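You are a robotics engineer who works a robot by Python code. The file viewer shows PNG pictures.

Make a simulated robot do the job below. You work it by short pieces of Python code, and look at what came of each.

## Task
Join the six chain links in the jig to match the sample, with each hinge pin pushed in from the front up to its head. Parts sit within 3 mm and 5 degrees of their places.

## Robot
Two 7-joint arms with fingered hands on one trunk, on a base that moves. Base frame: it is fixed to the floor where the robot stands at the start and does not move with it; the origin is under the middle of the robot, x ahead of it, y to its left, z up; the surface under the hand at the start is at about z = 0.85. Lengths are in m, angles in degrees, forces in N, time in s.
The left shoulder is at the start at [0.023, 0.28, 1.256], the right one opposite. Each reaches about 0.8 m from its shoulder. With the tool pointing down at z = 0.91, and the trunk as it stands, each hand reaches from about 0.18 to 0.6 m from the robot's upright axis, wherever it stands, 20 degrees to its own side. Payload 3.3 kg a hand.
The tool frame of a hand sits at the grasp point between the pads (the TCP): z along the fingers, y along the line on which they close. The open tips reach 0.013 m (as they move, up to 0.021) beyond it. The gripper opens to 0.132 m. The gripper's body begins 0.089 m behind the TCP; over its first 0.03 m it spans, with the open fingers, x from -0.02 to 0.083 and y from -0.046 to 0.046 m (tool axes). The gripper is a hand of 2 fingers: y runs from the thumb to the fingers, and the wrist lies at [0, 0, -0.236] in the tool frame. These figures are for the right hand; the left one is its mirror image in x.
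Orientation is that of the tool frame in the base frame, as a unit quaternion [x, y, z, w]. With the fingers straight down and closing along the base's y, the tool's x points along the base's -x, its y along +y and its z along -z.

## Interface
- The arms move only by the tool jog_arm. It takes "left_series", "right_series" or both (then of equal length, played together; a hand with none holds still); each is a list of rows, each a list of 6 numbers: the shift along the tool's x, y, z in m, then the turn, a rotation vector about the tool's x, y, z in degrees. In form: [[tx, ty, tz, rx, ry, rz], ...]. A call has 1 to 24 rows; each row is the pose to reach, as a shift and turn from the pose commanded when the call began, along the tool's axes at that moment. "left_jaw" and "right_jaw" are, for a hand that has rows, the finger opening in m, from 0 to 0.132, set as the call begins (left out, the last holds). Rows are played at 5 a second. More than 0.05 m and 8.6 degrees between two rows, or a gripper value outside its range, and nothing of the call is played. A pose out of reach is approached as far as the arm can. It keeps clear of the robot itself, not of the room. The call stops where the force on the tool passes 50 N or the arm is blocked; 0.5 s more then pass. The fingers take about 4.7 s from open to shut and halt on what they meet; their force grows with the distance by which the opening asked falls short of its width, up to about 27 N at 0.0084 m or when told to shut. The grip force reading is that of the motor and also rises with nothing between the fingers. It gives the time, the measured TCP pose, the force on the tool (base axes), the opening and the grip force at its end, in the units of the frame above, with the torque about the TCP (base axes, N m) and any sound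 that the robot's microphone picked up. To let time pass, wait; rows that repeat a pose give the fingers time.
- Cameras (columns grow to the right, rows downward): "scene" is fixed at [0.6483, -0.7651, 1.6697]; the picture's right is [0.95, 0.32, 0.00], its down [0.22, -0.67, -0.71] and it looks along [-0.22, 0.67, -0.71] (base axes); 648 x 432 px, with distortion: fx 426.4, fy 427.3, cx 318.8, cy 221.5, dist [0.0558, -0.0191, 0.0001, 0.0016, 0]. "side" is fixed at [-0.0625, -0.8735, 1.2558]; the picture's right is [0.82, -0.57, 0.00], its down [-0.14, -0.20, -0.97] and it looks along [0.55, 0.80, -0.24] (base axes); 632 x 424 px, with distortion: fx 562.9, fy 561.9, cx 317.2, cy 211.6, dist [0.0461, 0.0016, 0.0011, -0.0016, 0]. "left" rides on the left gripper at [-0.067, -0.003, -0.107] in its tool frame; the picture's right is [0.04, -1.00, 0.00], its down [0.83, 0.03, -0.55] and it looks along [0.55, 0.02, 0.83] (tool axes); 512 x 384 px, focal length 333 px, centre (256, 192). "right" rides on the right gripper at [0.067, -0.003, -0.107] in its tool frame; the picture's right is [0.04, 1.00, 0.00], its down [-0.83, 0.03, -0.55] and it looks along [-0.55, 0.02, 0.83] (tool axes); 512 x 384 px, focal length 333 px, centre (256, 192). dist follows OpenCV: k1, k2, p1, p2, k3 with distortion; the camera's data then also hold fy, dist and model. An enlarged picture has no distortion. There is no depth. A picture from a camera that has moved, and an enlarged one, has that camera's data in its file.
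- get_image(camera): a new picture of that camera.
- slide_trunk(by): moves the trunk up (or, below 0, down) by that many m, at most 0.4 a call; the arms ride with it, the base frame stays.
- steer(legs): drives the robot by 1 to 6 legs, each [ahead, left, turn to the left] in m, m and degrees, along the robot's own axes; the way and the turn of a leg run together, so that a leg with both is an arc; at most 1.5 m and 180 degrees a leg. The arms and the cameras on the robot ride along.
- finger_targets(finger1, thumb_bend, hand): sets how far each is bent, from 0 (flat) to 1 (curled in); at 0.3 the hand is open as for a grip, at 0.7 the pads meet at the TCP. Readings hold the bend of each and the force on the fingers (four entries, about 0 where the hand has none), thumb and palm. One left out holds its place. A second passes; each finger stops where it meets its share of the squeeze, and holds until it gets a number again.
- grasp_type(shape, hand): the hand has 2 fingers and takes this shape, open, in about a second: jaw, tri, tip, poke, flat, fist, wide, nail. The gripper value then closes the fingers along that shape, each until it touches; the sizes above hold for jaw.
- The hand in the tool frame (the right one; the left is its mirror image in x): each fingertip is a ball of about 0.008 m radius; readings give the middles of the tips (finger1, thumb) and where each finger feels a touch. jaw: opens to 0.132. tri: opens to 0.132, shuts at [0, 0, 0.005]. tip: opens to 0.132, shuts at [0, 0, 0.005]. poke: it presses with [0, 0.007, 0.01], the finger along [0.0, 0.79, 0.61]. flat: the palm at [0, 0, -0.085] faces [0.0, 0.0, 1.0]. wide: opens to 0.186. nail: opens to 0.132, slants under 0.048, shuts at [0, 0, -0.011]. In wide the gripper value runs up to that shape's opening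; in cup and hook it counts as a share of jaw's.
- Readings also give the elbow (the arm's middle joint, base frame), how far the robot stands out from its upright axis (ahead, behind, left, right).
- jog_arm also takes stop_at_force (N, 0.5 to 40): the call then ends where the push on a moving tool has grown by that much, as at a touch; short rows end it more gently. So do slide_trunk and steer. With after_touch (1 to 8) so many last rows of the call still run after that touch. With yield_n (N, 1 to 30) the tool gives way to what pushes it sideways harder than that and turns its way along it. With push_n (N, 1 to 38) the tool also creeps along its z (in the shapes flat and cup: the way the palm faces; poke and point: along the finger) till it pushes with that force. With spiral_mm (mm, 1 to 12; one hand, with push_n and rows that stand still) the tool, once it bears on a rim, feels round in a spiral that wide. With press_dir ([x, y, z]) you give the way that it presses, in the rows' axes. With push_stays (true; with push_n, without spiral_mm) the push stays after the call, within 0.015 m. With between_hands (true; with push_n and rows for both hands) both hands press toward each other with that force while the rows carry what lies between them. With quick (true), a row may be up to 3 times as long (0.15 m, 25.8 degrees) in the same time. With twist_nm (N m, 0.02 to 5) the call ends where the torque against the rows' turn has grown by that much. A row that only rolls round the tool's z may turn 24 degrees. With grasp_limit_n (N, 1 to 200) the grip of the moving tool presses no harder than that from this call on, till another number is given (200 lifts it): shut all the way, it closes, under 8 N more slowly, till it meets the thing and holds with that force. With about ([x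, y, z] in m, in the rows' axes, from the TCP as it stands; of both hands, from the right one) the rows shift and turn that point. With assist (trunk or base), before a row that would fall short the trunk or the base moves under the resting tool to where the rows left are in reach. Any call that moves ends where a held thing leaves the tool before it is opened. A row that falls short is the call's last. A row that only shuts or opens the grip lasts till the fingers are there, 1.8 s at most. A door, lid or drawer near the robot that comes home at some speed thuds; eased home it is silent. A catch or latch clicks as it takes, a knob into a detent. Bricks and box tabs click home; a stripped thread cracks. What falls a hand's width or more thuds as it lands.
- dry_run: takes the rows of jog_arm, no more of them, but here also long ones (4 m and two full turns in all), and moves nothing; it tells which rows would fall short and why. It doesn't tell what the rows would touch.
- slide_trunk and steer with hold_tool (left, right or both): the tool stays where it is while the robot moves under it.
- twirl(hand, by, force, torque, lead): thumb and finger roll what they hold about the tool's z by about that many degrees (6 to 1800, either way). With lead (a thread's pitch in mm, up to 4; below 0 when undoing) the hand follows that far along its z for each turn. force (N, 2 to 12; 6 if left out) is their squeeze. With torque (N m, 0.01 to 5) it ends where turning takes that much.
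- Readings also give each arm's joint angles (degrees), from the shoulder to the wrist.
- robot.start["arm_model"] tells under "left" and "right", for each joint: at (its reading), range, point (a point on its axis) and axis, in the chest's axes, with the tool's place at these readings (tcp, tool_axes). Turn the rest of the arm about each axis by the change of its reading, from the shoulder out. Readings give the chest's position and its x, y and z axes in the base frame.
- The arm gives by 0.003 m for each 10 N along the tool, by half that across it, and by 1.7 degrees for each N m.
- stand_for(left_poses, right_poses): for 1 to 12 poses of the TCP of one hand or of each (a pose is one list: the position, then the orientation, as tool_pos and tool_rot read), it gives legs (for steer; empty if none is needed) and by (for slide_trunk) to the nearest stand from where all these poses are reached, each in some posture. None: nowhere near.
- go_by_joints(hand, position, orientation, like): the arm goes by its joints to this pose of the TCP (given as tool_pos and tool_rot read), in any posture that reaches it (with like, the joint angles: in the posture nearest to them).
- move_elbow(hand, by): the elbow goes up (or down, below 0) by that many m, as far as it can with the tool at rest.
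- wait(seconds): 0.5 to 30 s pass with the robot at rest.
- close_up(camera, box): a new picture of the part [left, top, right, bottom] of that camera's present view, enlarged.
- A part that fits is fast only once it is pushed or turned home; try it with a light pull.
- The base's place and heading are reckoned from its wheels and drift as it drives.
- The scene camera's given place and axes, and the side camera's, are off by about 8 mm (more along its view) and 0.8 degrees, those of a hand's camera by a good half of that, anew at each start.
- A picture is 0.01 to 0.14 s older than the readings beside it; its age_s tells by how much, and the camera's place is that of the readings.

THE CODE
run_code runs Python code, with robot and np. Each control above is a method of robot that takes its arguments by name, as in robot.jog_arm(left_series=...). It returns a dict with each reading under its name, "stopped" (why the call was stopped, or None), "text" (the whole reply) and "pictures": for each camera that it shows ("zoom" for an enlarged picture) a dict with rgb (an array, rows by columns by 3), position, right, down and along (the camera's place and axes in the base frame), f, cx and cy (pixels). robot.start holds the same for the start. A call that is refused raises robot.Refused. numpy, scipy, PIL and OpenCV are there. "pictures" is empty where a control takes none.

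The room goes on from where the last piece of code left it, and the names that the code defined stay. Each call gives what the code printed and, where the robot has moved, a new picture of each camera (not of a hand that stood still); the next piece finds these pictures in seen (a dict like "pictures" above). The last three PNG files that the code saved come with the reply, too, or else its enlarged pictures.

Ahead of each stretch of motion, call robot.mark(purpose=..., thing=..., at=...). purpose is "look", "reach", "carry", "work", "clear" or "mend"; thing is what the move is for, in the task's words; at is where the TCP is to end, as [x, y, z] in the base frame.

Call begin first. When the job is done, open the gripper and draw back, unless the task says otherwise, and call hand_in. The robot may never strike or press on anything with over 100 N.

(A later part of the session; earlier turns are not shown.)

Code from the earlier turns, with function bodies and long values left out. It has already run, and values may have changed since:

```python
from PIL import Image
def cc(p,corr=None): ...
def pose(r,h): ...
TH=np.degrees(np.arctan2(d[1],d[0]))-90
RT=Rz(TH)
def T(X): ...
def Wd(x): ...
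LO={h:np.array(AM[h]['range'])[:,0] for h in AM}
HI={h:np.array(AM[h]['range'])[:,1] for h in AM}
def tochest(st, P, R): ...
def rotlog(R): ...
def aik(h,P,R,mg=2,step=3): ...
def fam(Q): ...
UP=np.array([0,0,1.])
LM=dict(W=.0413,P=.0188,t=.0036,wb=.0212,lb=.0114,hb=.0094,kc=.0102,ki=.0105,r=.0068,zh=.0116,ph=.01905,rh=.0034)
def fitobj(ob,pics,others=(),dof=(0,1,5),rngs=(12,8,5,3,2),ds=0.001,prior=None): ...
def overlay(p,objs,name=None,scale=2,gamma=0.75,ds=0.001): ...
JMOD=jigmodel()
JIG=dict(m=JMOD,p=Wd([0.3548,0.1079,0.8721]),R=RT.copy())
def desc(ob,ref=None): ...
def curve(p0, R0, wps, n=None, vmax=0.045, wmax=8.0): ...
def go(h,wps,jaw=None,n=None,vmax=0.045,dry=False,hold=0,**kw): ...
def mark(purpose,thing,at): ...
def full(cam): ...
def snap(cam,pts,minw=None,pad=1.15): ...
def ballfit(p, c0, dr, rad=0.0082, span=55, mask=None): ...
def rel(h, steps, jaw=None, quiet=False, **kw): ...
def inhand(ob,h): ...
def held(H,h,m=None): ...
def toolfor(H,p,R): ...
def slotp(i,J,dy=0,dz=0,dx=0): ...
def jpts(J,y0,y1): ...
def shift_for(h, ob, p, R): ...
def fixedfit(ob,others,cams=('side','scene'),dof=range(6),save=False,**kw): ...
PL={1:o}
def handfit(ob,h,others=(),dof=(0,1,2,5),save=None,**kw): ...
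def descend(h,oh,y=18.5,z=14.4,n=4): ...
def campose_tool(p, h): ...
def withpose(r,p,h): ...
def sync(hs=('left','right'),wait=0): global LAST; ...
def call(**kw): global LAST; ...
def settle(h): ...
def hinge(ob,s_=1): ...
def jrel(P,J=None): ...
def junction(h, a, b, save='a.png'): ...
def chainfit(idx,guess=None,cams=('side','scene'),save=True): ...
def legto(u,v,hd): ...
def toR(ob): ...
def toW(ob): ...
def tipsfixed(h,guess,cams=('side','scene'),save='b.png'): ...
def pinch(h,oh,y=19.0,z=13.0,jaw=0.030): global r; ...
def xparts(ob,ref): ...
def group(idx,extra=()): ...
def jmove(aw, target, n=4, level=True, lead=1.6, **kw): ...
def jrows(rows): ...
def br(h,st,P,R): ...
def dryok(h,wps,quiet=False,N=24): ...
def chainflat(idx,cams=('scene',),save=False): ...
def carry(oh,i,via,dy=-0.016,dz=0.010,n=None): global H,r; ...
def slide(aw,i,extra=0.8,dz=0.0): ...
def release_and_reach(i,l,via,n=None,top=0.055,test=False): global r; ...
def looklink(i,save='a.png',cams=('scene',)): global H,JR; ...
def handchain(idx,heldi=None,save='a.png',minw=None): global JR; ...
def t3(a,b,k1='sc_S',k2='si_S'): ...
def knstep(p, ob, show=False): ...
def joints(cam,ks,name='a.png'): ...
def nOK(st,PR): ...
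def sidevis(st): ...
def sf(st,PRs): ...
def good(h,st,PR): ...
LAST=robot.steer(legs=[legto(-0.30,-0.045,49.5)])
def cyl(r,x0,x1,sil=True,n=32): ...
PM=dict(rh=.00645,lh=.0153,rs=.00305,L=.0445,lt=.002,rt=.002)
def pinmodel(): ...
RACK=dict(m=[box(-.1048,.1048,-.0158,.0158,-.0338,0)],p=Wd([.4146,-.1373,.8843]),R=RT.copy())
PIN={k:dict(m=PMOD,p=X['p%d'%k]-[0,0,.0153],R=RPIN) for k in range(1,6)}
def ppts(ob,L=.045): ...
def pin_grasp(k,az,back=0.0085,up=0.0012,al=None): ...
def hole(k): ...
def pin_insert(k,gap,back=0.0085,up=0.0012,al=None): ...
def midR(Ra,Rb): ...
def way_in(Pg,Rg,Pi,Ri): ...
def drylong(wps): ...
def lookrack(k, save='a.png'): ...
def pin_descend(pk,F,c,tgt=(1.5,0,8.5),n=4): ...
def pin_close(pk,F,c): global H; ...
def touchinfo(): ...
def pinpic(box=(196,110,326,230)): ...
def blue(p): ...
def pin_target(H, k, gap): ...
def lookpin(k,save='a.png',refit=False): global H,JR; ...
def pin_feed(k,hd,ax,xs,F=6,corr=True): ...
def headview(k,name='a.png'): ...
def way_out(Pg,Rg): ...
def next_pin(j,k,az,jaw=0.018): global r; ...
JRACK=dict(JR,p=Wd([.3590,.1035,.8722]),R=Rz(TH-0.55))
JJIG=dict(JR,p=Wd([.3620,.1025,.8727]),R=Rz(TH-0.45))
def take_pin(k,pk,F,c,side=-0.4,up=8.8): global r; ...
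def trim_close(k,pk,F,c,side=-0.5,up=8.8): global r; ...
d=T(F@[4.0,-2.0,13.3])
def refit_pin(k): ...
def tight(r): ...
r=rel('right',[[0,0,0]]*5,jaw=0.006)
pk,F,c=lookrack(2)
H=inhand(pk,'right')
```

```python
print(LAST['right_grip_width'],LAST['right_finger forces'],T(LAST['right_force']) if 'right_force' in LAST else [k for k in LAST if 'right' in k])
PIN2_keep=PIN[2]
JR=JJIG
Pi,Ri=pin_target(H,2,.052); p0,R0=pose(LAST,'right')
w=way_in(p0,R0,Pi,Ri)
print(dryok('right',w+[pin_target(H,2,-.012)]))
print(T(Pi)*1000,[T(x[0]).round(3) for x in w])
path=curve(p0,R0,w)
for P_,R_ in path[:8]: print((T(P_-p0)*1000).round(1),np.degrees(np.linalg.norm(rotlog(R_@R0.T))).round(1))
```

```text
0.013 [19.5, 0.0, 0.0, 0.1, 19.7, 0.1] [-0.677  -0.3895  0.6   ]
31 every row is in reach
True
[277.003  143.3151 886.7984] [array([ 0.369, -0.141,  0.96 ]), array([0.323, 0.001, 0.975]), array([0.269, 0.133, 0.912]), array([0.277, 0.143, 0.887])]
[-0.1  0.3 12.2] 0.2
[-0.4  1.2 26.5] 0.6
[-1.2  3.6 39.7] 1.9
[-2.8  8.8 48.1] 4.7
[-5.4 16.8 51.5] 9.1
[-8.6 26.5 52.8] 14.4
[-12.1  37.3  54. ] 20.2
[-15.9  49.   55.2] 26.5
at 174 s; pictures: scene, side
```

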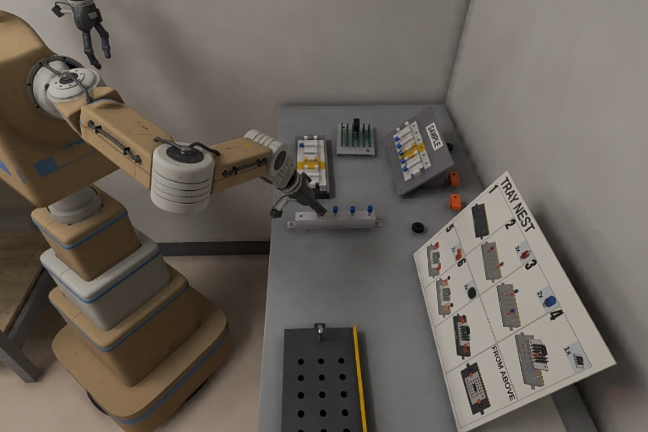

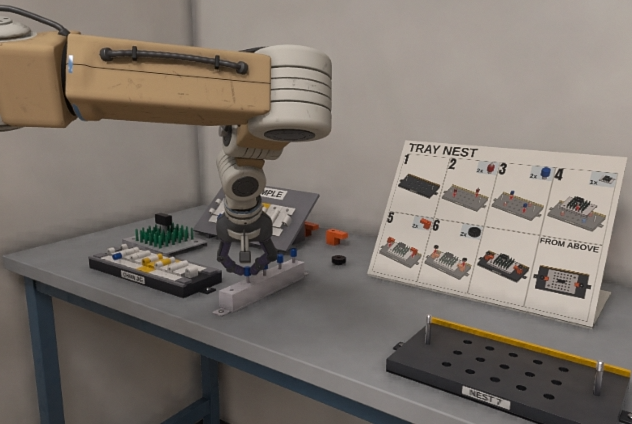

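```python
del PIN[2]
def way_in(Pg,Rg,Pi,Ri,ax=None):
    up=UP if ax is None else -ax
    a0=Pg+up*0.03; a=Pg+up*0.03+[0,0,0.024]; m=(a+Pi)/2; m[2]=0.975
    return [(a0,Rg),(a,Rg),(m,midR(Rg,Ri)),(Pi+Wd([-.008,-.01,.025]),Ri),(Pi,Ri)]
ax_=pk['R'][:,0]+Wd([0,0.02,0]); 
w=way_in(p0,R0,Pi,Ri,ax_)
path=curve(p0,R0,w)
for P_,R_ in path[:6]: print((T(P_-p0)*1000).round(1),np.degrees(np.linalg.norm(rotlog(R_@R0.T))).round(1))
assert dryok('right',w+[pin_target(H,2,-.012)])
mark('carry','hinge pin',Pi)
r=go('right',w); settle('right'); touchinfo()
g,hd,ax=lookpin(2)
```

```text
[-0.7  0.1 12.5] 0.1
[-1.6  0.6 27.3] 0.5
[-2.7  2.5 41.5] 1.6
[-4.5  7.3 51. ] 4.2
[-7.  15.2 54.7] 8.5
[-10.1  24.9  55.9] 13.8
31 every row is in reach
right t 181.8 stop None T [278.7 142.4 888.5] F(T) [ 0.4 -1.4  0. ] w 0.0127 g 22.3 q [85.1, -10.4, -147.6, 66.3, -82.5, -24.6, -34.1] elb [0.063 0.048 1.201]
    ["right joints allow a turn about the tool's z of: [210.0, -130.0]"]
    err mm [ 1.7 -0.9  1.7] deg [-0.01  0.24 -0.23]
    settled 1 [280.1 141.3 888.4] by [ 1.4 -1.1 -0.1]
tips [[0.0003, 0.0111, 0.0047], [-0.0005, -0.0115, 0.0024]] touch-ball (x,z) [-0.1 -0.5] side 0.15
jig T(mm) [362.12 102.89 873.23] rpy [ 0.19 -0.1  -0.61] (3293, 0.48)
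head [-49.69  -2.52   2.41] tip [-5.69 -2.87  2.68] yaw,pitch [-0.45  0.35] (612, 0.32) ball z [13.1 13.5] alpha 29.8 inhand [ 4.5  0.4 10.8]
at 182 s; pictures: scene, right, side, a.png
```

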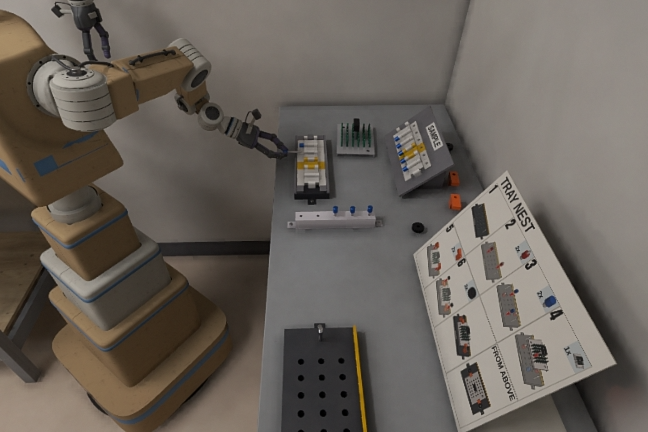

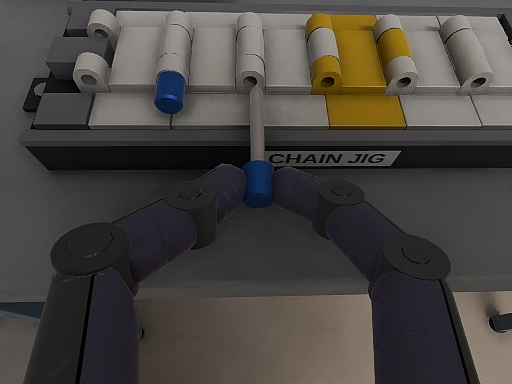

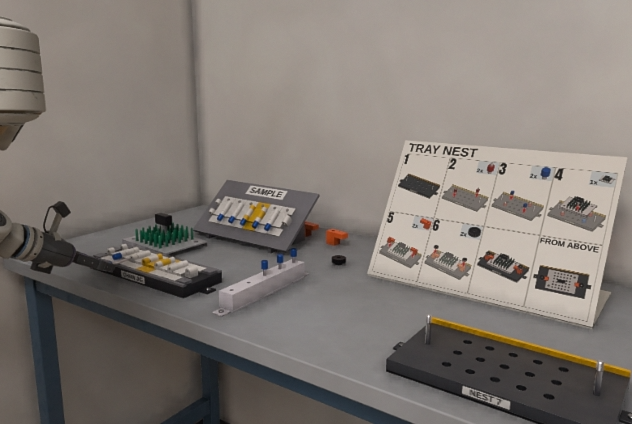

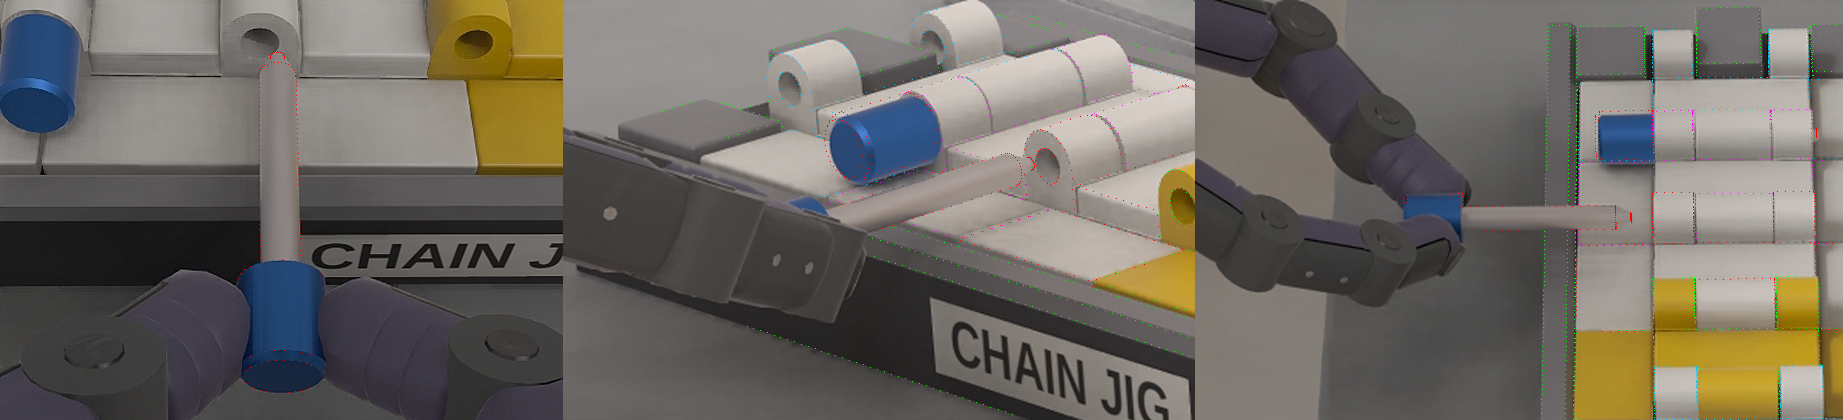

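```python
mark('work','hinge pin',pin_target(H,2,0)[0])
r=pin_feed(2,hd,ax,[1.5,3])
g,hd,ax=lookpin(2)
```

```text
right t 182.6 stop None T [281.1 144.3 882.8] F(T) [-0.3 -1.3 -1.2] w 0.0127 g 21.3 q [83.1, -9.0, -144.2, 62.9, -83.4, -27.9, -37.4] elb [0.067 0.052 1.195]
    ["right joints allow a turn about the tool's z of: [210.0, -130.0]"]
    moved [ 1.   2.9 -5.6] ff [18.9, 0.0, 0.0, 0.1, 18.9, 0.1] [[0.0002, 0.0066, 0.0036], [-0.0004, -0.0059, 0.0037]] tq [-0.03 -0.04  0.01]
    settled 1 [283.1 144.3 883.2] by [ 2.  -0.   0.4]
tips [[0.0003, 0.0111, 0.0047], [-0.0005, -0.0115, 0.0024]] touch-ball (x,z) [0.  0.1] side -0.05
jig T(mm) [363.52 102.77 871.88] rpy [ 0.19 -0.09 -0.49] (3226, 0.64)
head [-48.06   0.65  -1.42] tip [-4.07  0.19 -1.23] yaw,pitch [-0.6   0.24] (602, 0.27) ball z [9.3 9.7] alpha 29.7 inhand [ 4.6  0.4 10.7]
at 183 s; pictures: scene, right, side, a.png
```

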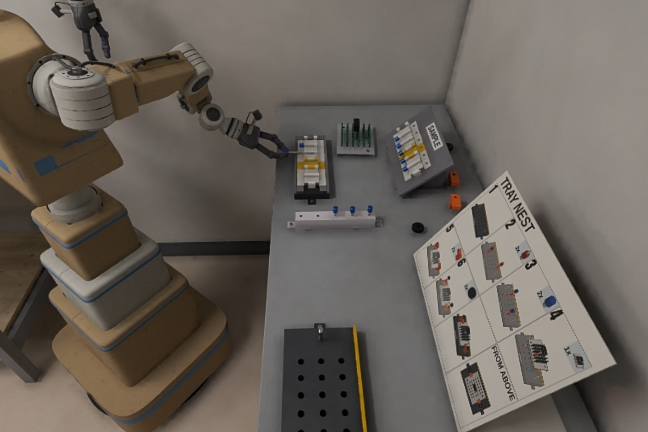

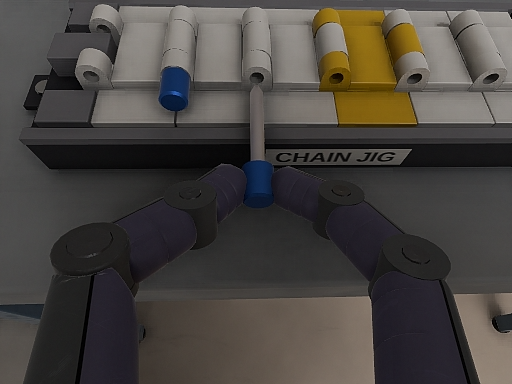

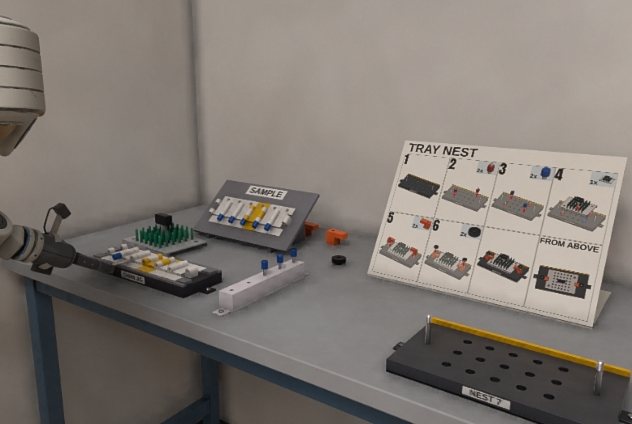

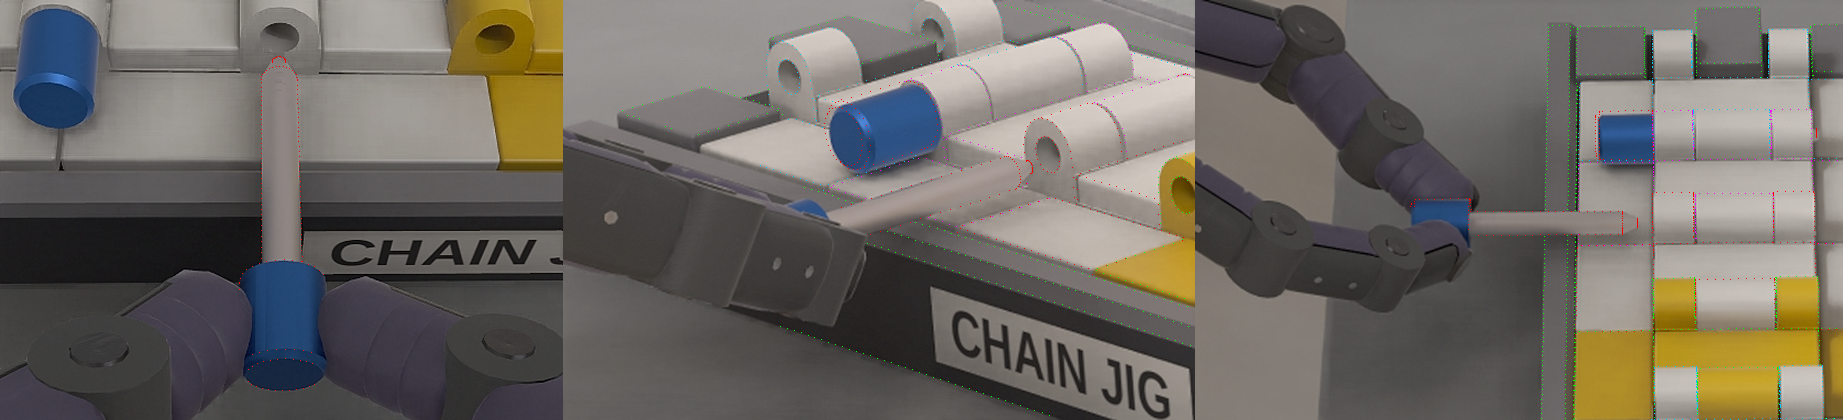

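```python
r=pin_feed(2,hd,ax,[2,6,10,14,19,24,28])
g,hd,ax=lookpin(2)
```

```text
right t 184.6 stop stopped in row 7 (right hand): the force on the tool changed by as much as was asked; the commanded pose now lies on the row's line, as far along as the tool got T [303.9 144.3 887. ] F(T) [-0.2 -0.6  1.5] w 0.0121 g 21.3 q [83.3, -5.5, -142.1, 61.3, -81.5, -30.9, -42.3] elb [0.081 0.039 1.194]
    ["right joints allow a turn about the tool's z of: [220.0, -130.0]", "stopped in row 7 (right hand): the force on the tool changed by as much as was asked; the commanded pose now lies on the row's line, as far along as the tool got"]
    moved [20.8  0.1  3.8] ff [18.0, 0.0, 0.0, 0.1, 19.9, 0.1] [[0.0001, 0.0079, 0.004], [0.0, -0.0072, 0.0037]] tq [ 0.05 -0.01 -0.03]
    settled 1 [304.2 143.  887.4] by [ 0.4 -1.3  0.4]
tips [[0.0003, 0.0111, 0.0047], [-0.0009, -0.0126, 0.0028]] touch-ball (x,z) [0.4 0.1] side 0.24
jig T(mm) [362.13 102.14 872.77] rpy [ 0.31 -0.12 -0.49] (2756, 0.52)
head [-25.18   0.4    1.15] tip [18.81 -0.32  0.39] yaw,pitch [-0.93 -0.99] (443, 0.27) ball z [12.5 12.3] alpha 28.5 inhand [ 4.2  0.4 11.3]
at 185 s; pictures: scene, right, side, a.png
```

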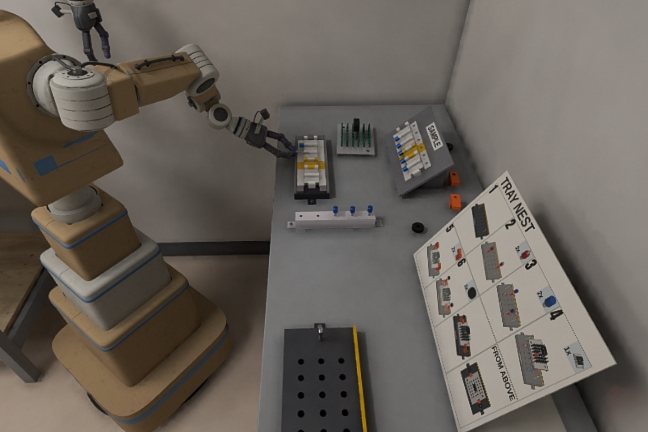

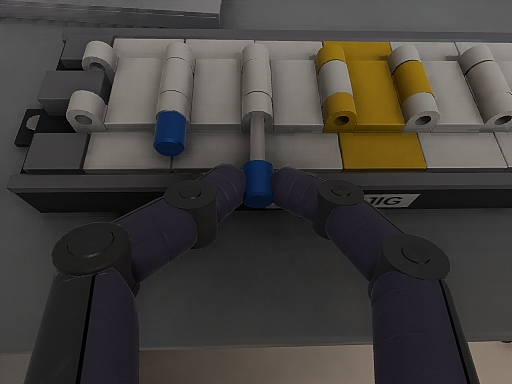

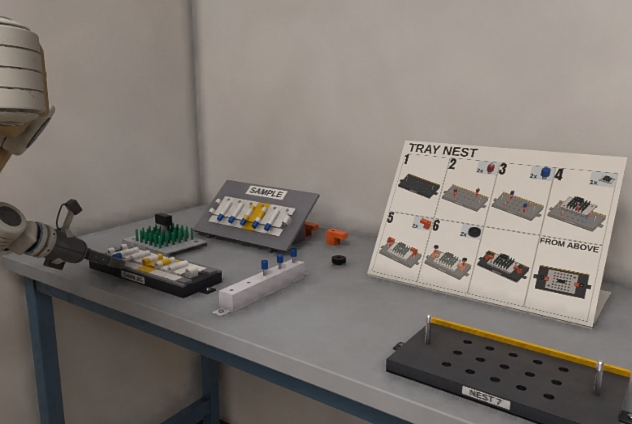

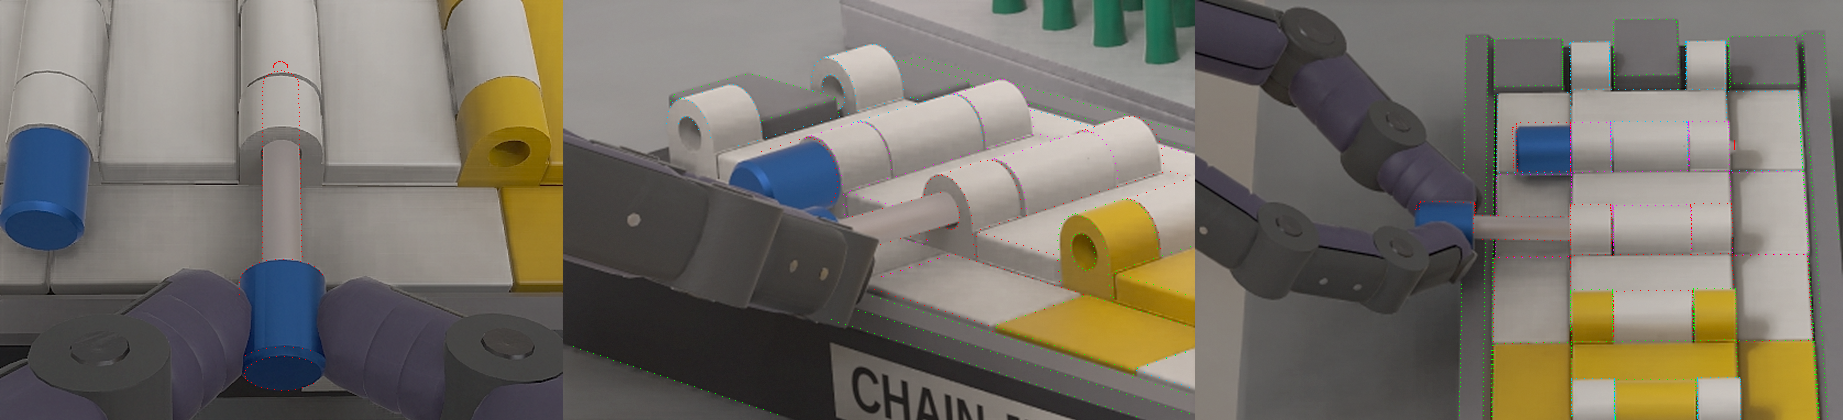

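```python
hp=g['p']-g['R'][:,0]*0.008
ims=[overlay(cc(snap('side',[hp+Wd([a,b,c_]) for a in(-.02,.02) for b in (-.025,.025) for c_ in (-.015,.01)],minw=40,pad=1.0)),[JIG],None,scale=1.5,ds=.002),
     overlay(cc(snap('scene',[hp+Wd([a,b,c_]) for a in(-.02,.02) for b in (-.025,.025) for c_ in (-.015,.01)],minw=40,pad=1.0)),[JIG],None,scale=1.5,ds=.002)]
Image.fromarray(np.hstack([i[:630] for i in ims])).save('a.png')
print(JMOD if len(str(JMOD))<3000 else len(JMOD))
print(LAST['text'])
```

```text
8
t: 184.6
left_tool_pos: [-0.3229, 0.1936, 1.1109]
left_tool_rot: [0.99, 0.139, -0.002, -0.001]
left_force: [-0.1, 0.0, 0.0]
left_torque: [0.01, 0.02, 0.01]
left_grip_width: 0.051
left_gripper_force: 0.2
left_shape: jaw
left_bend: [0.54, 0.55]
left_finger forces: [0.0, 0.1, 0.0, 0.0, 0.0, 0.1]
left_fingertips: [[0.0004, 0.0334, 0.0056], [0.001, -0.0339, 0.0053]]
left_joint angles: [136.7, 22.9, -106.9, 123.0, -68.1, 36.1, 46.1]
left_elbow: [-0.5341, 0.1872, 1.4488]
right_tool_pos: [0.235, 0.2407, 0.887]
right_tool_rot: [0.853, 0.127, 0.501, -0.076]
right_force: [0.0, -0.6, 1.5]
right_torque: [0.05, 0.01, -0.03]
right_grip_width: 0.0121
right_gripper_force: 21.3
right_shape: jaw
right_bend: [0.69, 0.67]
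right_finger forces: [18.0, 0.0, 0.0, 0.1, 19.9, 0.1]
right_fingertips: [[0.0003, 0.0111, 0.0047], [-0.0009, -0.0126, 0.0028]]
right_touch: [[0.0001, 0.0079, 0.004], [0.0, -0.0072, 0.0037]]
right_joint angles: [83.3, -5.5, -142.1, 61.3, -81.5, -30.9, -42.3]
right_elbow: [0.0622, 0.065, 1.1936]
right joints allow a turn about the tool's z of: [220.0, -130.0]
trunk travel left (down, up): [-0.536, 0.225]
robot x, y, heading: [-0.2616, -0.1481, 70.3]
stands out: [0.559, 0.303, 0.431, 0.365]
chest position: [-0.2589, -0.1378, 1.2534]
chest axes: [[0.3318, 0.9432, -0.0164], [-0.9433, 0.3319, -0.0005], [0.005, 0.0157, 0.9999]]
stopped in row 7 (right hand): the force on the tool changed by as much as was asked; the commanded pose now lies on the row's line, as far along as the tool got
at 185 s; pictures: a.png
```

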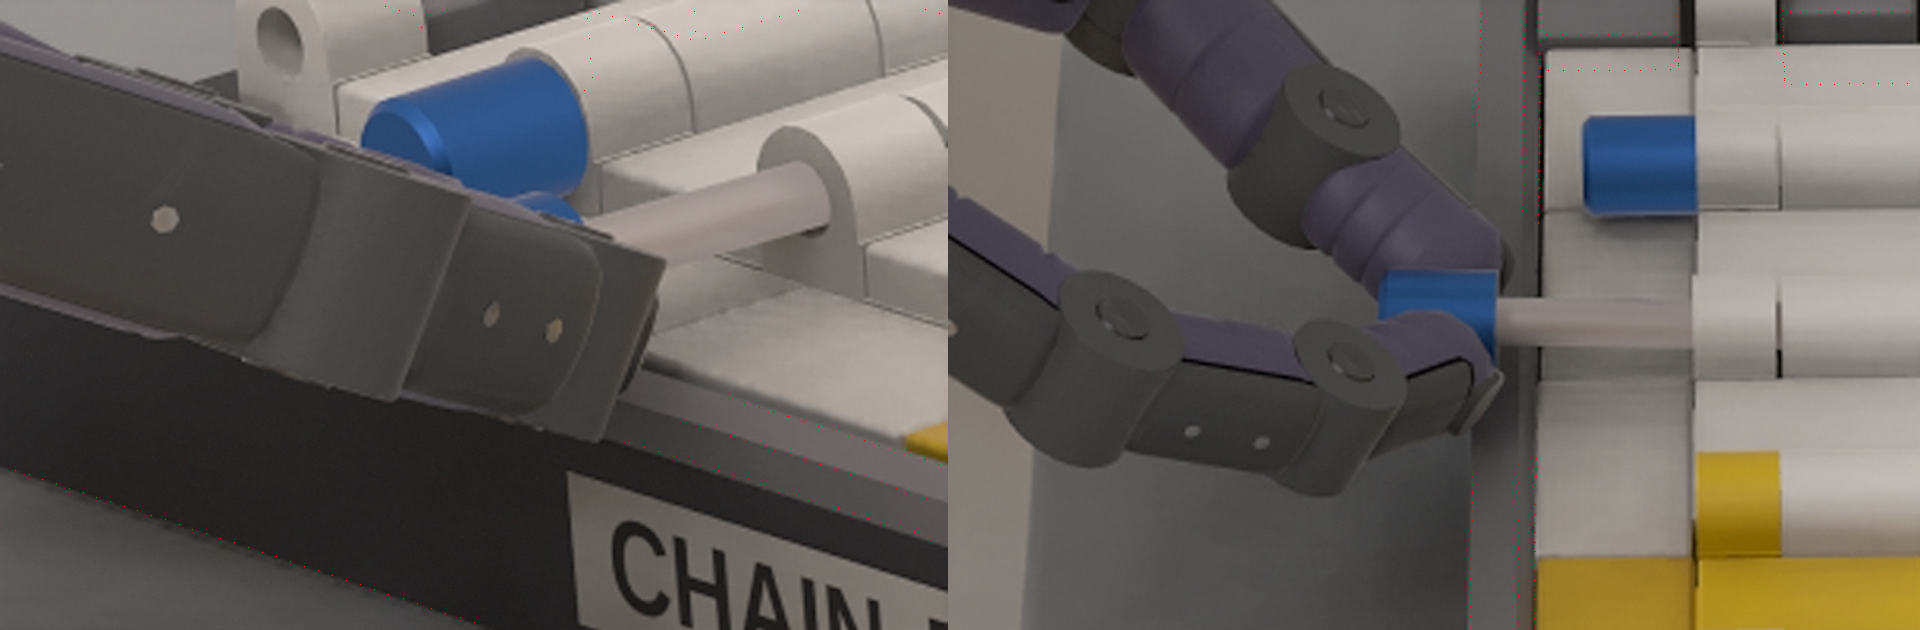

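```python
for m in JMOD: 
    print({k:(np.round(v,4).tolist() if isinstance(v,np.ndarray) and v.size<10 else type(v)) for k,v in m.items()} if isinstance(m,dict) else [np.round(x,4).tolist() if isinstance(x,np.ndarray) and x.size<10 else type(x) for x in m])
print(PM); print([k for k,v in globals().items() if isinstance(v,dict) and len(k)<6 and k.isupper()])
print(jrel(hole(2)))
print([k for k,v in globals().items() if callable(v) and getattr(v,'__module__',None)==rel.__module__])
```

```text
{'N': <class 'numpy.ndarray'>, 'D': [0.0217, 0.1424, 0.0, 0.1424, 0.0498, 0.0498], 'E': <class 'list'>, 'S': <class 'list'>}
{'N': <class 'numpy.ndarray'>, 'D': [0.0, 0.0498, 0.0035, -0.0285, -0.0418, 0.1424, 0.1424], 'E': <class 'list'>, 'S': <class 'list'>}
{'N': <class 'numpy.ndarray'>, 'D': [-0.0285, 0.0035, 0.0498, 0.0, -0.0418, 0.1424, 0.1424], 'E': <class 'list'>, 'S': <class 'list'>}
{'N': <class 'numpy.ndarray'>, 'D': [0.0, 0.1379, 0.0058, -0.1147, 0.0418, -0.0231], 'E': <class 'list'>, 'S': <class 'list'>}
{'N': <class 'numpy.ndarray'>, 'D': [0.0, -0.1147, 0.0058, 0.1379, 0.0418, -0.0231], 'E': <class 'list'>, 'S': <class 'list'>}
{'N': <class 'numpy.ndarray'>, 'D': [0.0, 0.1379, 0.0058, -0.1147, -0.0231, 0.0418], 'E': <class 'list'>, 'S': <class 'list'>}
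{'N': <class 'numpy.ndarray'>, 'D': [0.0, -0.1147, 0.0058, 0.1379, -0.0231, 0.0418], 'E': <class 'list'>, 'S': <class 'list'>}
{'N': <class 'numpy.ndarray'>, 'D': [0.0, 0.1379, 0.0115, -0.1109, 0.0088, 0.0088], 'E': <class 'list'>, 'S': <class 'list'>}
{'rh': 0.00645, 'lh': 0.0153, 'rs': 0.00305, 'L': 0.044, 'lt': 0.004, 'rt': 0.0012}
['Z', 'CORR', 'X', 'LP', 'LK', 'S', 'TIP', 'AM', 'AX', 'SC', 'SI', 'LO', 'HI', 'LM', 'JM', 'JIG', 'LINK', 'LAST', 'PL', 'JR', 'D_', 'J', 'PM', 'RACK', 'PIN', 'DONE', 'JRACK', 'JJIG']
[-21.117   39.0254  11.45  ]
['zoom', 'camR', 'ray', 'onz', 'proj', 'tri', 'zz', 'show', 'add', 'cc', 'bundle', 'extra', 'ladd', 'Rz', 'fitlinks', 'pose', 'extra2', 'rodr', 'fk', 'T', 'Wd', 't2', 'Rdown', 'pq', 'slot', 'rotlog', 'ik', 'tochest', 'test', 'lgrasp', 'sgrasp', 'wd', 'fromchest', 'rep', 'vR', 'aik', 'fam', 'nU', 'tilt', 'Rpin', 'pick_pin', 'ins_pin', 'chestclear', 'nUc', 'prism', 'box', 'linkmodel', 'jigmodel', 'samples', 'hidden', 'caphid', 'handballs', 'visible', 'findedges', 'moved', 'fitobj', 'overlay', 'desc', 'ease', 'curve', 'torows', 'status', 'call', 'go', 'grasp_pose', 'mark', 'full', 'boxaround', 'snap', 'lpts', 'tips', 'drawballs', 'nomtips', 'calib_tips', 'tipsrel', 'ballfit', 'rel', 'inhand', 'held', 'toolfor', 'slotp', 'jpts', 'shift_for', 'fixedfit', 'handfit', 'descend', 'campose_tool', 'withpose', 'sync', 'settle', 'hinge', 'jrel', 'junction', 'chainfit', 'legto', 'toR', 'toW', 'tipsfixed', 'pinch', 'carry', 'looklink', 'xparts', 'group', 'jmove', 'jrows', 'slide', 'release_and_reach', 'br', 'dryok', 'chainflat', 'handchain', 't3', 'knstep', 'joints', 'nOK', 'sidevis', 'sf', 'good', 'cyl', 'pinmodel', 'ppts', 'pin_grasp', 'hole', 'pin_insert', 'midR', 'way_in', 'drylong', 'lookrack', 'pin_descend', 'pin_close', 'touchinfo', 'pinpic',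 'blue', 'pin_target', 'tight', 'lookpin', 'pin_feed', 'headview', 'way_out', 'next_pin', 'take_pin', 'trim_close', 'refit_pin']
at 185 s; pictures: none, as the robot has not moved
```

```python
print(LM)
def feed(k,rows,F=7):
    Lk=toR(PL[k+1])['R']
    r=rel('right',[T(Lk@np.array(x,float)) for x in rows],stop_at_force=F); settle('right'); touchinfo(); return r
r=feed(2,[[3,0,.3],[7,-.2,.3],[11,-.3,.3],[15,-.4,.2],[19,-.5,0],[22,-.5,0],[25,-.5,0],[27,-.5,0],[28.5,-.5,0]],F=7)
g,hd,ax=lookpin(2)
```

```text
{'W': 0.0413, 'P': 0.0188, 't': 0.0036, 'wb': 0.0212, 'lb': 0.0114, 'hb': 0.0094, 'kc': 0.0102, 'ki': 0.0105, 'r': 0.0068, 'zh': 0.0116, 'ph': 0.01905, 'rh': 0.0034}
right t 186.6 stop None T [329.2 142.4 886.9] F(T) [-4.8 -0.6  1. ] w 0.0122 g 19.9 q [82.0, -0.4, -136.4, 57.5, -79.2, -36.5, -51.2] elb [0.101 0.028 1.191]
    ["right joints allow a turn about the tool's z of: [360.0, -120.0]"]
    moved [24.9 -0.6 -0.5] ff [20.0, 0.0, 0.1, 0.0, 22.8, 0.0] [[0.0004, 0.0074, 0.0044], [-0.0003, -0.007, 0.0054]] tq [-0.01  0.04 -0.01]
    settled 1 [330.3 143.1 887. ] by [1.1 0.7 0.1]
tips [[-0.0001, 0.012, 0.0043], [-0.0003, -0.011, 0.0031]] touch-ball (x,z) [0.2 1.2] side -0.42
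jig T(mm) [362.57 103.08 872.91] rpy [ 0.01 -0.06 -0.61] (2435, 0.5)
head [-0.09 -0.65  0.97] tip [43.85 -1.87 -0.97] yaw,pitch [-1.6  -2.54] (204, 0.39) ball z [11.9 12.3] alpha 26.9 inhand [ 4.2  0.8 10.9]
at 187 s; pictures: scene, right, side, a.png
```

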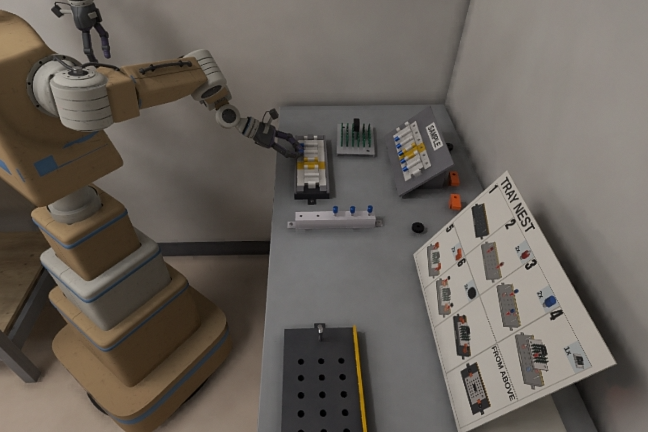

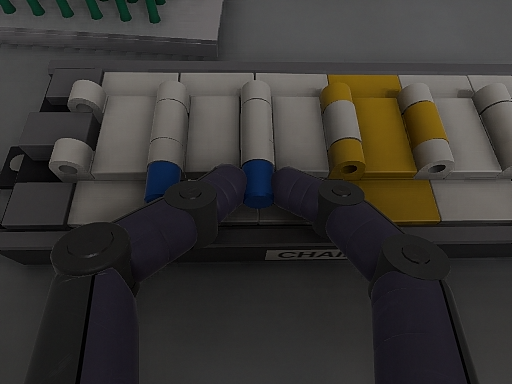

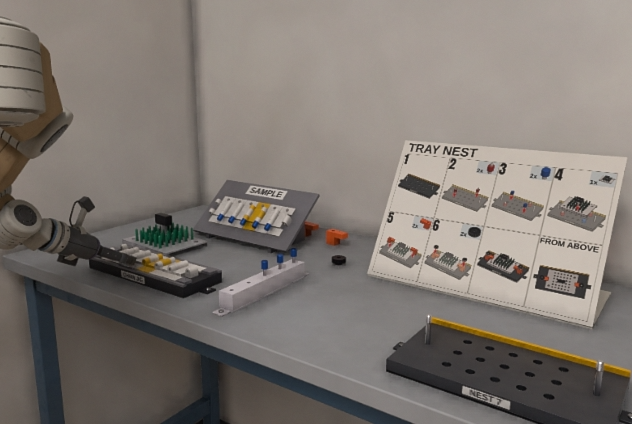

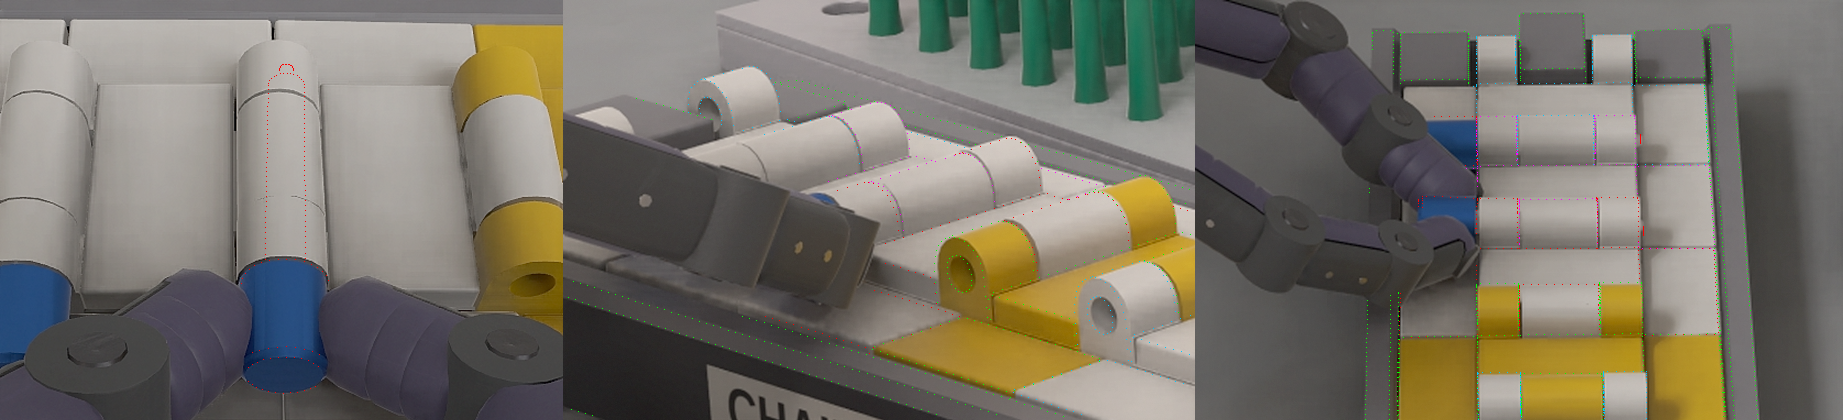

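```python
headview(2)
print(LO['right'],HI['right'])
print(LAST['chest position'],LAST['chest axes'])
```

```text
[ -66.  -23. -147.    2.  -84. -115. -172.] [170. 147. 147. 144.  84. 115. 172.]
[-0.2585, -0.138, 1.2535] [[0.3318, 0.9432, -0.0165], [-0.9433, 0.3318, -0.0005], [0.005, 0.0157, 0.9999]]
at 187 s; pictures: a.png
```

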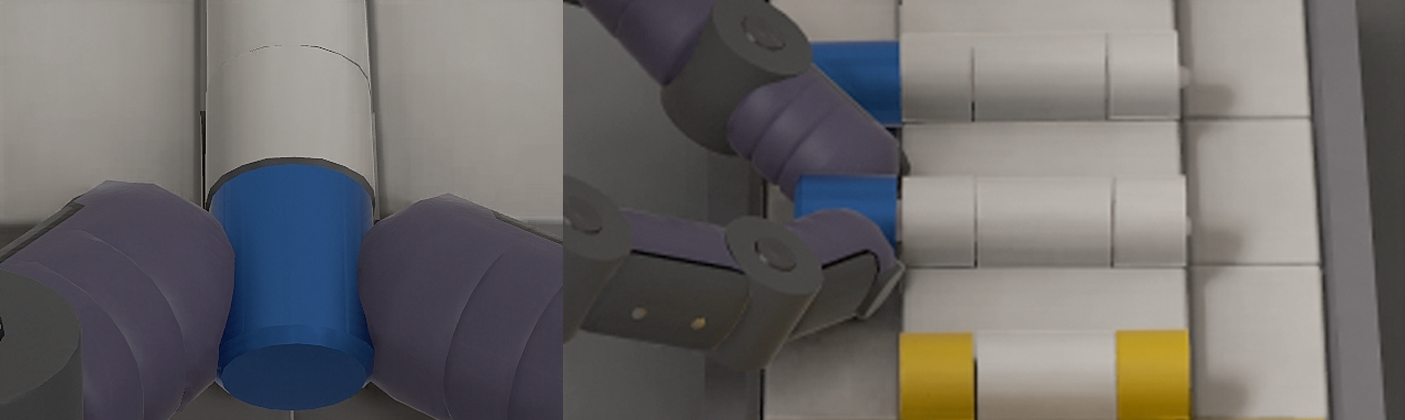

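```python
r=feed(2,[[1,0,0],[2,0,0],[3,0,0],[4,0,0]],F=8)
headview(2)
```

```text
right t 188.1 stop stopped in row 4 (right hand): the force on the tool changed by as much as was asked; the commanded pose now lies on the row's line, as far along as the tool got T [329.5 142.4 886.9] F(T) [-2.6  0.7  0.7] w 0.0125 g 21.1 q [82.5, 0.0, -136.3, 58.5, -79.1, -36.7, -51.1] elb [0.104 0.024 1.19 ]
    ["right joints allow a turn about the tool's z of: [360.0, -120.0]", "stopped in row 4 (right hand): the force on the tool changed by as much as was asked; the commanded pose now lies on the row's line, as far along as the tool got"]
    moved [-0.8 -0.7 -0.1] ff [19.5, 0.1, 0.1, 0.1, 21.9, 0.1] [[-0.0012, 0.0064, 0.004], [-0.0007, -0.0069, 0.0052]] tq [-0.02  0.01  0.03]
    settled 1 [329.4 143.  887.6] by [-0.1  0.6  0.7]
tips [[-0.0001, 0.012, 0.0043], [-0.0003, -0.011, 0.0031]] touch-ball (x,z) [-0.7  0.9] side -1.11
at 188 s; pictures: scene, side, a.png
```

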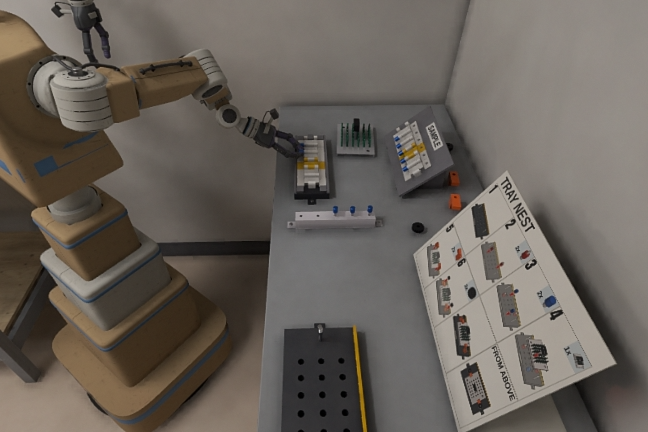

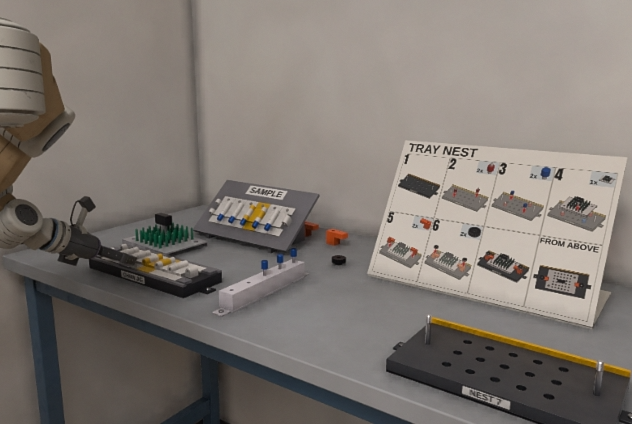

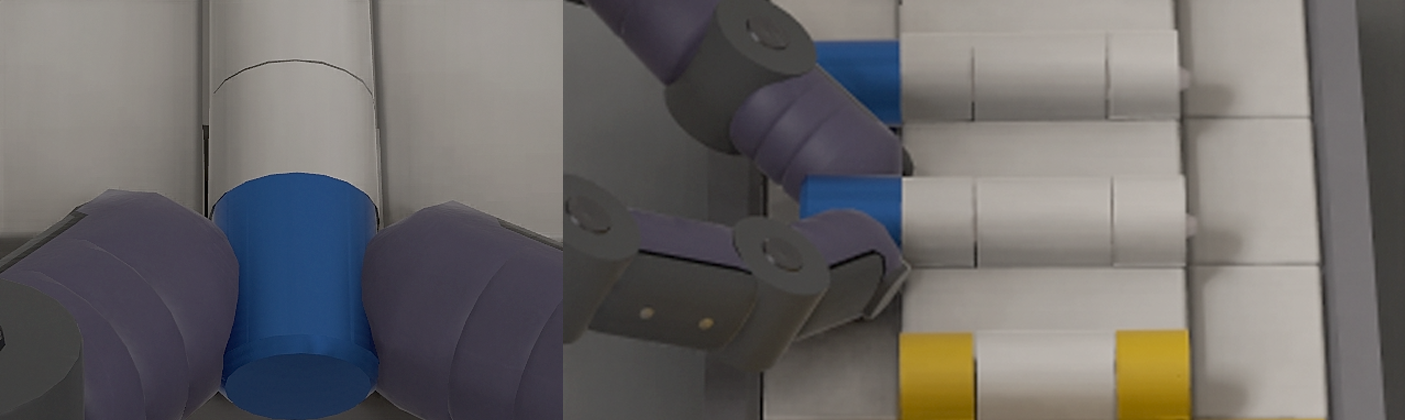

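```python
x_,y_,h_=LAST['robot x, y, heading']; st0=np.r_[T([x_,y_,0])[:2],h_-TH,0]; print(st0)
JJIG=JR
def nUm(st,P,R,mg=3):
    Q,E=aik('right',*tochest(st,P,R),mg=mg,step=2); return Q[fam(Q)=='U']
print(nUm(st0,*pose(LAST,'right'),mg=0).round(0)[:5],LAST['right_joint angles'])
ins={k:[pin_insert(k,g_,al=30) for g_ in(.054,0)] for k in(1,2,3,4,5)}
JR=JRACK; gr={k:pin_grasp(k,-140,back=.0095,up=0) for k in(3,4,5)}; JR=JJIG
for d in [(0,0,0,0),(0,0,0,.05),(0,0,0,-.05),(0,0,0,-.1),(0,0,0,-.15),(0,-.06,0,0),(0,-.12,0,0),(0,-.15,0,0),(0,-.18,0,0),(-.03,-.06,0,0),(-.03,-.12,0,0),(0,0,-10,0),(0,0,-20,0),(0,0,10,0),(0,0,20,0),(0,-.08,-10,0),(0,-.08,10,0),(0,-.08,0,-.06)]:
    st=st0+d
    print(d,'ins',[[len(nUm(st,*x)) for x in ins[k]] for k in ins],'grasp',[len(nUm(st,*gr[k])) for k in gr],[len(nUm(st,gr[k][0]+[0,0,.054],gr[k][1])) for k in gr])
```

```text
[-0.2967 -0.0482 50.0179  0.    ]
[[ 70.  10. -96.  52. -78. -70. -80.]
 [ 67.  12. -90.  53. -76. -76. -85.]
 [ 65.  13. -86.  54. -74. -79. -89.]
 [ 64.  14. -83.  56. -72. -82. -93.]
 [ 63.  15. -81.  57. -70. -84. -96.]] [82.5, 0.0, -136.3, 58.5, -79.1, -36.7, -51.1]
(0, 0, 0, 0) ins [[70, 56], [62, 70], [48, 71], [38, 58], [42, 50]] grasp [2, 4, 12] [7, 2, 10]
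(0, 0, 0, 0.05) ins [[57, 44], [69, 56], [68, 64], [66, 70], [59, 71]] grasp [4, 9, 16] [2, 5, 12]
(0, 0, 0, -0.05) ins [[48, 72], [30, 49], [22, 39], [22, 33], [0, 29]] grasp [6, 2, 10] [7, 2, 10]
(0, 0, 0, -0.1) ins [[15, 41], [0, 32], [0, 19], [0, 10], [0, 6]] grasp [7, 1, 10] [3, 4, 10]
(0, 0, 0, -0.15) ins [[0, 30], [0, 15], [0, 1], [0, 0], [0, 0]] grasp [4, 4, 10] [0, 3, 9]
(0, -0.06, 0, 0) ins [[40, 19], [62, 50], [68, 61], [55, 72], [43, 69]] grasp [7, 10, 15] [5, 9, 14]
(0, -0.12, 0, 0) ins [[0, 0], [15, 0], [53, 35], [67, 55], [67, 68]] grasp [12, 13, 17] [11, 14, 16]
(0, -0.15, 0, 0) ins [[0, 0], [0, 0], [25, 0], [57, 42], [71, 59]] grasp [13, 15, 17] [14, 15, 17]
(0, -0.18, 0, 0) ins [[0, 0], [0, 0], [0, 0], [34, 10], [60, 46]] grasp [14, 15, 16] [15, 16, 16]
(-0.03, -0.06, 0, 0) ins [[31, 0], [56, 40], [68, 53], [69, 62], [53, 70]] grasp [9, 13, 18] [8, 12, 17]
(-0.03, -0.12, 0, 0) ins [[0, 0], [0, 0], [43, 21], [62, 46], [71, 57]] grasp [13, 15, 17] [13, 15, 17]
(0, 0, -10, 0) ins [[49, 29], [64, 49], [69, 57], [67, 65], [59, 72]] grasp [13, 17, 20] [12, 16, 19]
(0, 0, -20, 0) ins [[0, 0], [38, 9], [56, 43], [65, 49], [71, 55]] grasp [19, 20, 0] [19, 21, 4]
(0, 0, 10, 0) ins [[41, 70], [29, 42], [34, 37], [27, 32], [25, 34]] grasp [0, 0, 11] [0, 0, 6]
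(0, 0, 20, 0) ins [[19, 28], [0, 22], [0, 23], [0, 32], [0, 30]] grasp [0, 0, 0] [0, 0, 0]
(0, -0.08, -10, 0) ins [[0, 0], [0, 0], [45, 23], [62, 48], [70, 58]] grasp [16, 18, 18] [17, 18, 18]
(0, -0.08, 10, 0) ins [[61, 48], [66, 63], [41, 70], [30, 44], [33, 37]] grasp [7, 5, 4] [0, 8, 0]
(0, -0.08, 0, -0.06) ins [[47, 30], [70, 56], [46, 71], [24, 46], [20, 37]] grasp [8, 11, 15] [8, 11, 15]
at 188 s; pictures: none, as the robot has not moved
```

```python
def q5rng(st,P,R):
    Q,E=aik('right',*tochest(st,P,R),mg=0,step=1); Q=Q[(Q[:,2]<-55)&(Q[:,1]<100)]
    if not len(Q): return None
    return int(Q[:,4].min()),int(Q[:,3].min()),int((Q[:,2]<-115).sum())
for d in [(0,0,0,0),(0,0,0,.02),(0,0,0,.03),(0,0,0,.04),(0,0,0,.05),(0,0,0,.06),(0,0,0,.07),(0,0,0,.085),(0,-.06,0,0),(0,-.09,0,0),(0,-.12,0,0),(0,0,-10,0),(0,0,-15,0)]:
    st=st0+d; print(d,[[q5rng(st,*x) for x in ins[k]] for k in (2,3,4,5)])
```

```text
(0, 0, 0, 0) [[(-84, 64, 4), (-79, 55, 7)], [(-84, 78, 22), (-84, 68, 9)], [(-53, 91, 14), (-84, 81, 5)], [(-48, 104, 15), (-84, 91, 23)]]
(0, 0, 0, 0.02) [[(-84, 57, 6), (-74, 51, 4)], [(-84, 72, 13), (-82, 63, 9)], [(-66, 84, 20), (-84, 75, 7)], [(-59, 94, 17), (-84, 85, 10)]]
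(0, 0, 0, 0.03) [[(-84, 53, 7), (-71, 49, 2)], [(-84, 69, 3), (-79, 61, 7)], [(-75, 81, 21), (-84, 72, 8)], [(-66, 91, 19), (-84, 83, 4)]]
(0, 0, 0, 0.04) [[(-82, 50, 6), (-69, 46, 3)], [(-84, 66, 4), (-76, 60, 5)], [(-84, 78, 22), (-83, 69, 9)], [(-73, 89, 20), (-84, 80, 6)]]
(0, 0, 0, 0.05) [[(-79, 48, 4), (-67, 43, 3)], [(-84, 62, 5), (-73, 57, 3)], [(-84, 75, 23), (-80, 67, 7)], [(-82, 86, 22), (-84, 77, 7)]]
(0, 0, 0, 0.06) [[(-76, 45, 2), (-65, 40, 3)], [(-84, 58, 6), (-71, 55, 5)], [(-84, 72, 19), (-76, 66, 4)], [(-84, 83, 23), (-83, 74, 8)]]
(0, 0, 0, 0.07) [[(-74, 42, 4), (-63, 35, 5)], [(-83, 55, 6), (-68, 52, 3)], [(-84, 68, 3), (-73, 64, 4)], [(-84, 79, 21), (-79, 72, 6)]]
(0, 0, 0, 0.085) [[(-70, 36, 4), (-60, 26, 7)], [(-77, 52, 3), (-65, 47, 5)], [(-84, 63, 5), (-69, 60, 3)], [(-84, 74, 17), (-74, 69, 5)]]
(0, -0.06, 0, 0) [[(-76, 32, 3), (-65, 23, 2)], [(-84, 53, 6), (-74, 47, 4)], [(-84, 70, 7), (-83, 60, 9)], [(-58, 83, 26), (-84, 74, 7)]]
(0, -0.09, 0, 0) [[(-59, 15, 0), (-40, 15, 0)], [(-78, 37, 3), (-67, 30, 2)], [(-84, 57, 6), (-75, 50, 4)], [(-84, 73, 14), (-84, 63, 10)]]
(0, -0.12, 0, 0) [[(-24, 13, 0), None], [(-65, 18, 0), (-48, 16, 0)], [(-80, 41, 4), (-69, 35, 2)], [(-84, 61, 5), (-77, 53, 6)]]
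(0, 0, -10, 0) [[(-75, 43, 3), (-64, 33, 4)], [(-84, 57, 8), (-70, 52, 4)], [(-84, 73, 6), (-76, 65, 6)], [(-84, 85, 32), (-84, 74, 11)]]
(0, 0, -15, 0) [[(-67, 30, 2), (-51, 14, 2)], [(-76, 50, 4), (-63, 42, 4)], [(-84, 63, 9), (-68, 57, 4)], [(-84, 77, 13), (-73, 69, 6)]]
at 188 s; pictures: none, as the robot has not moved
```

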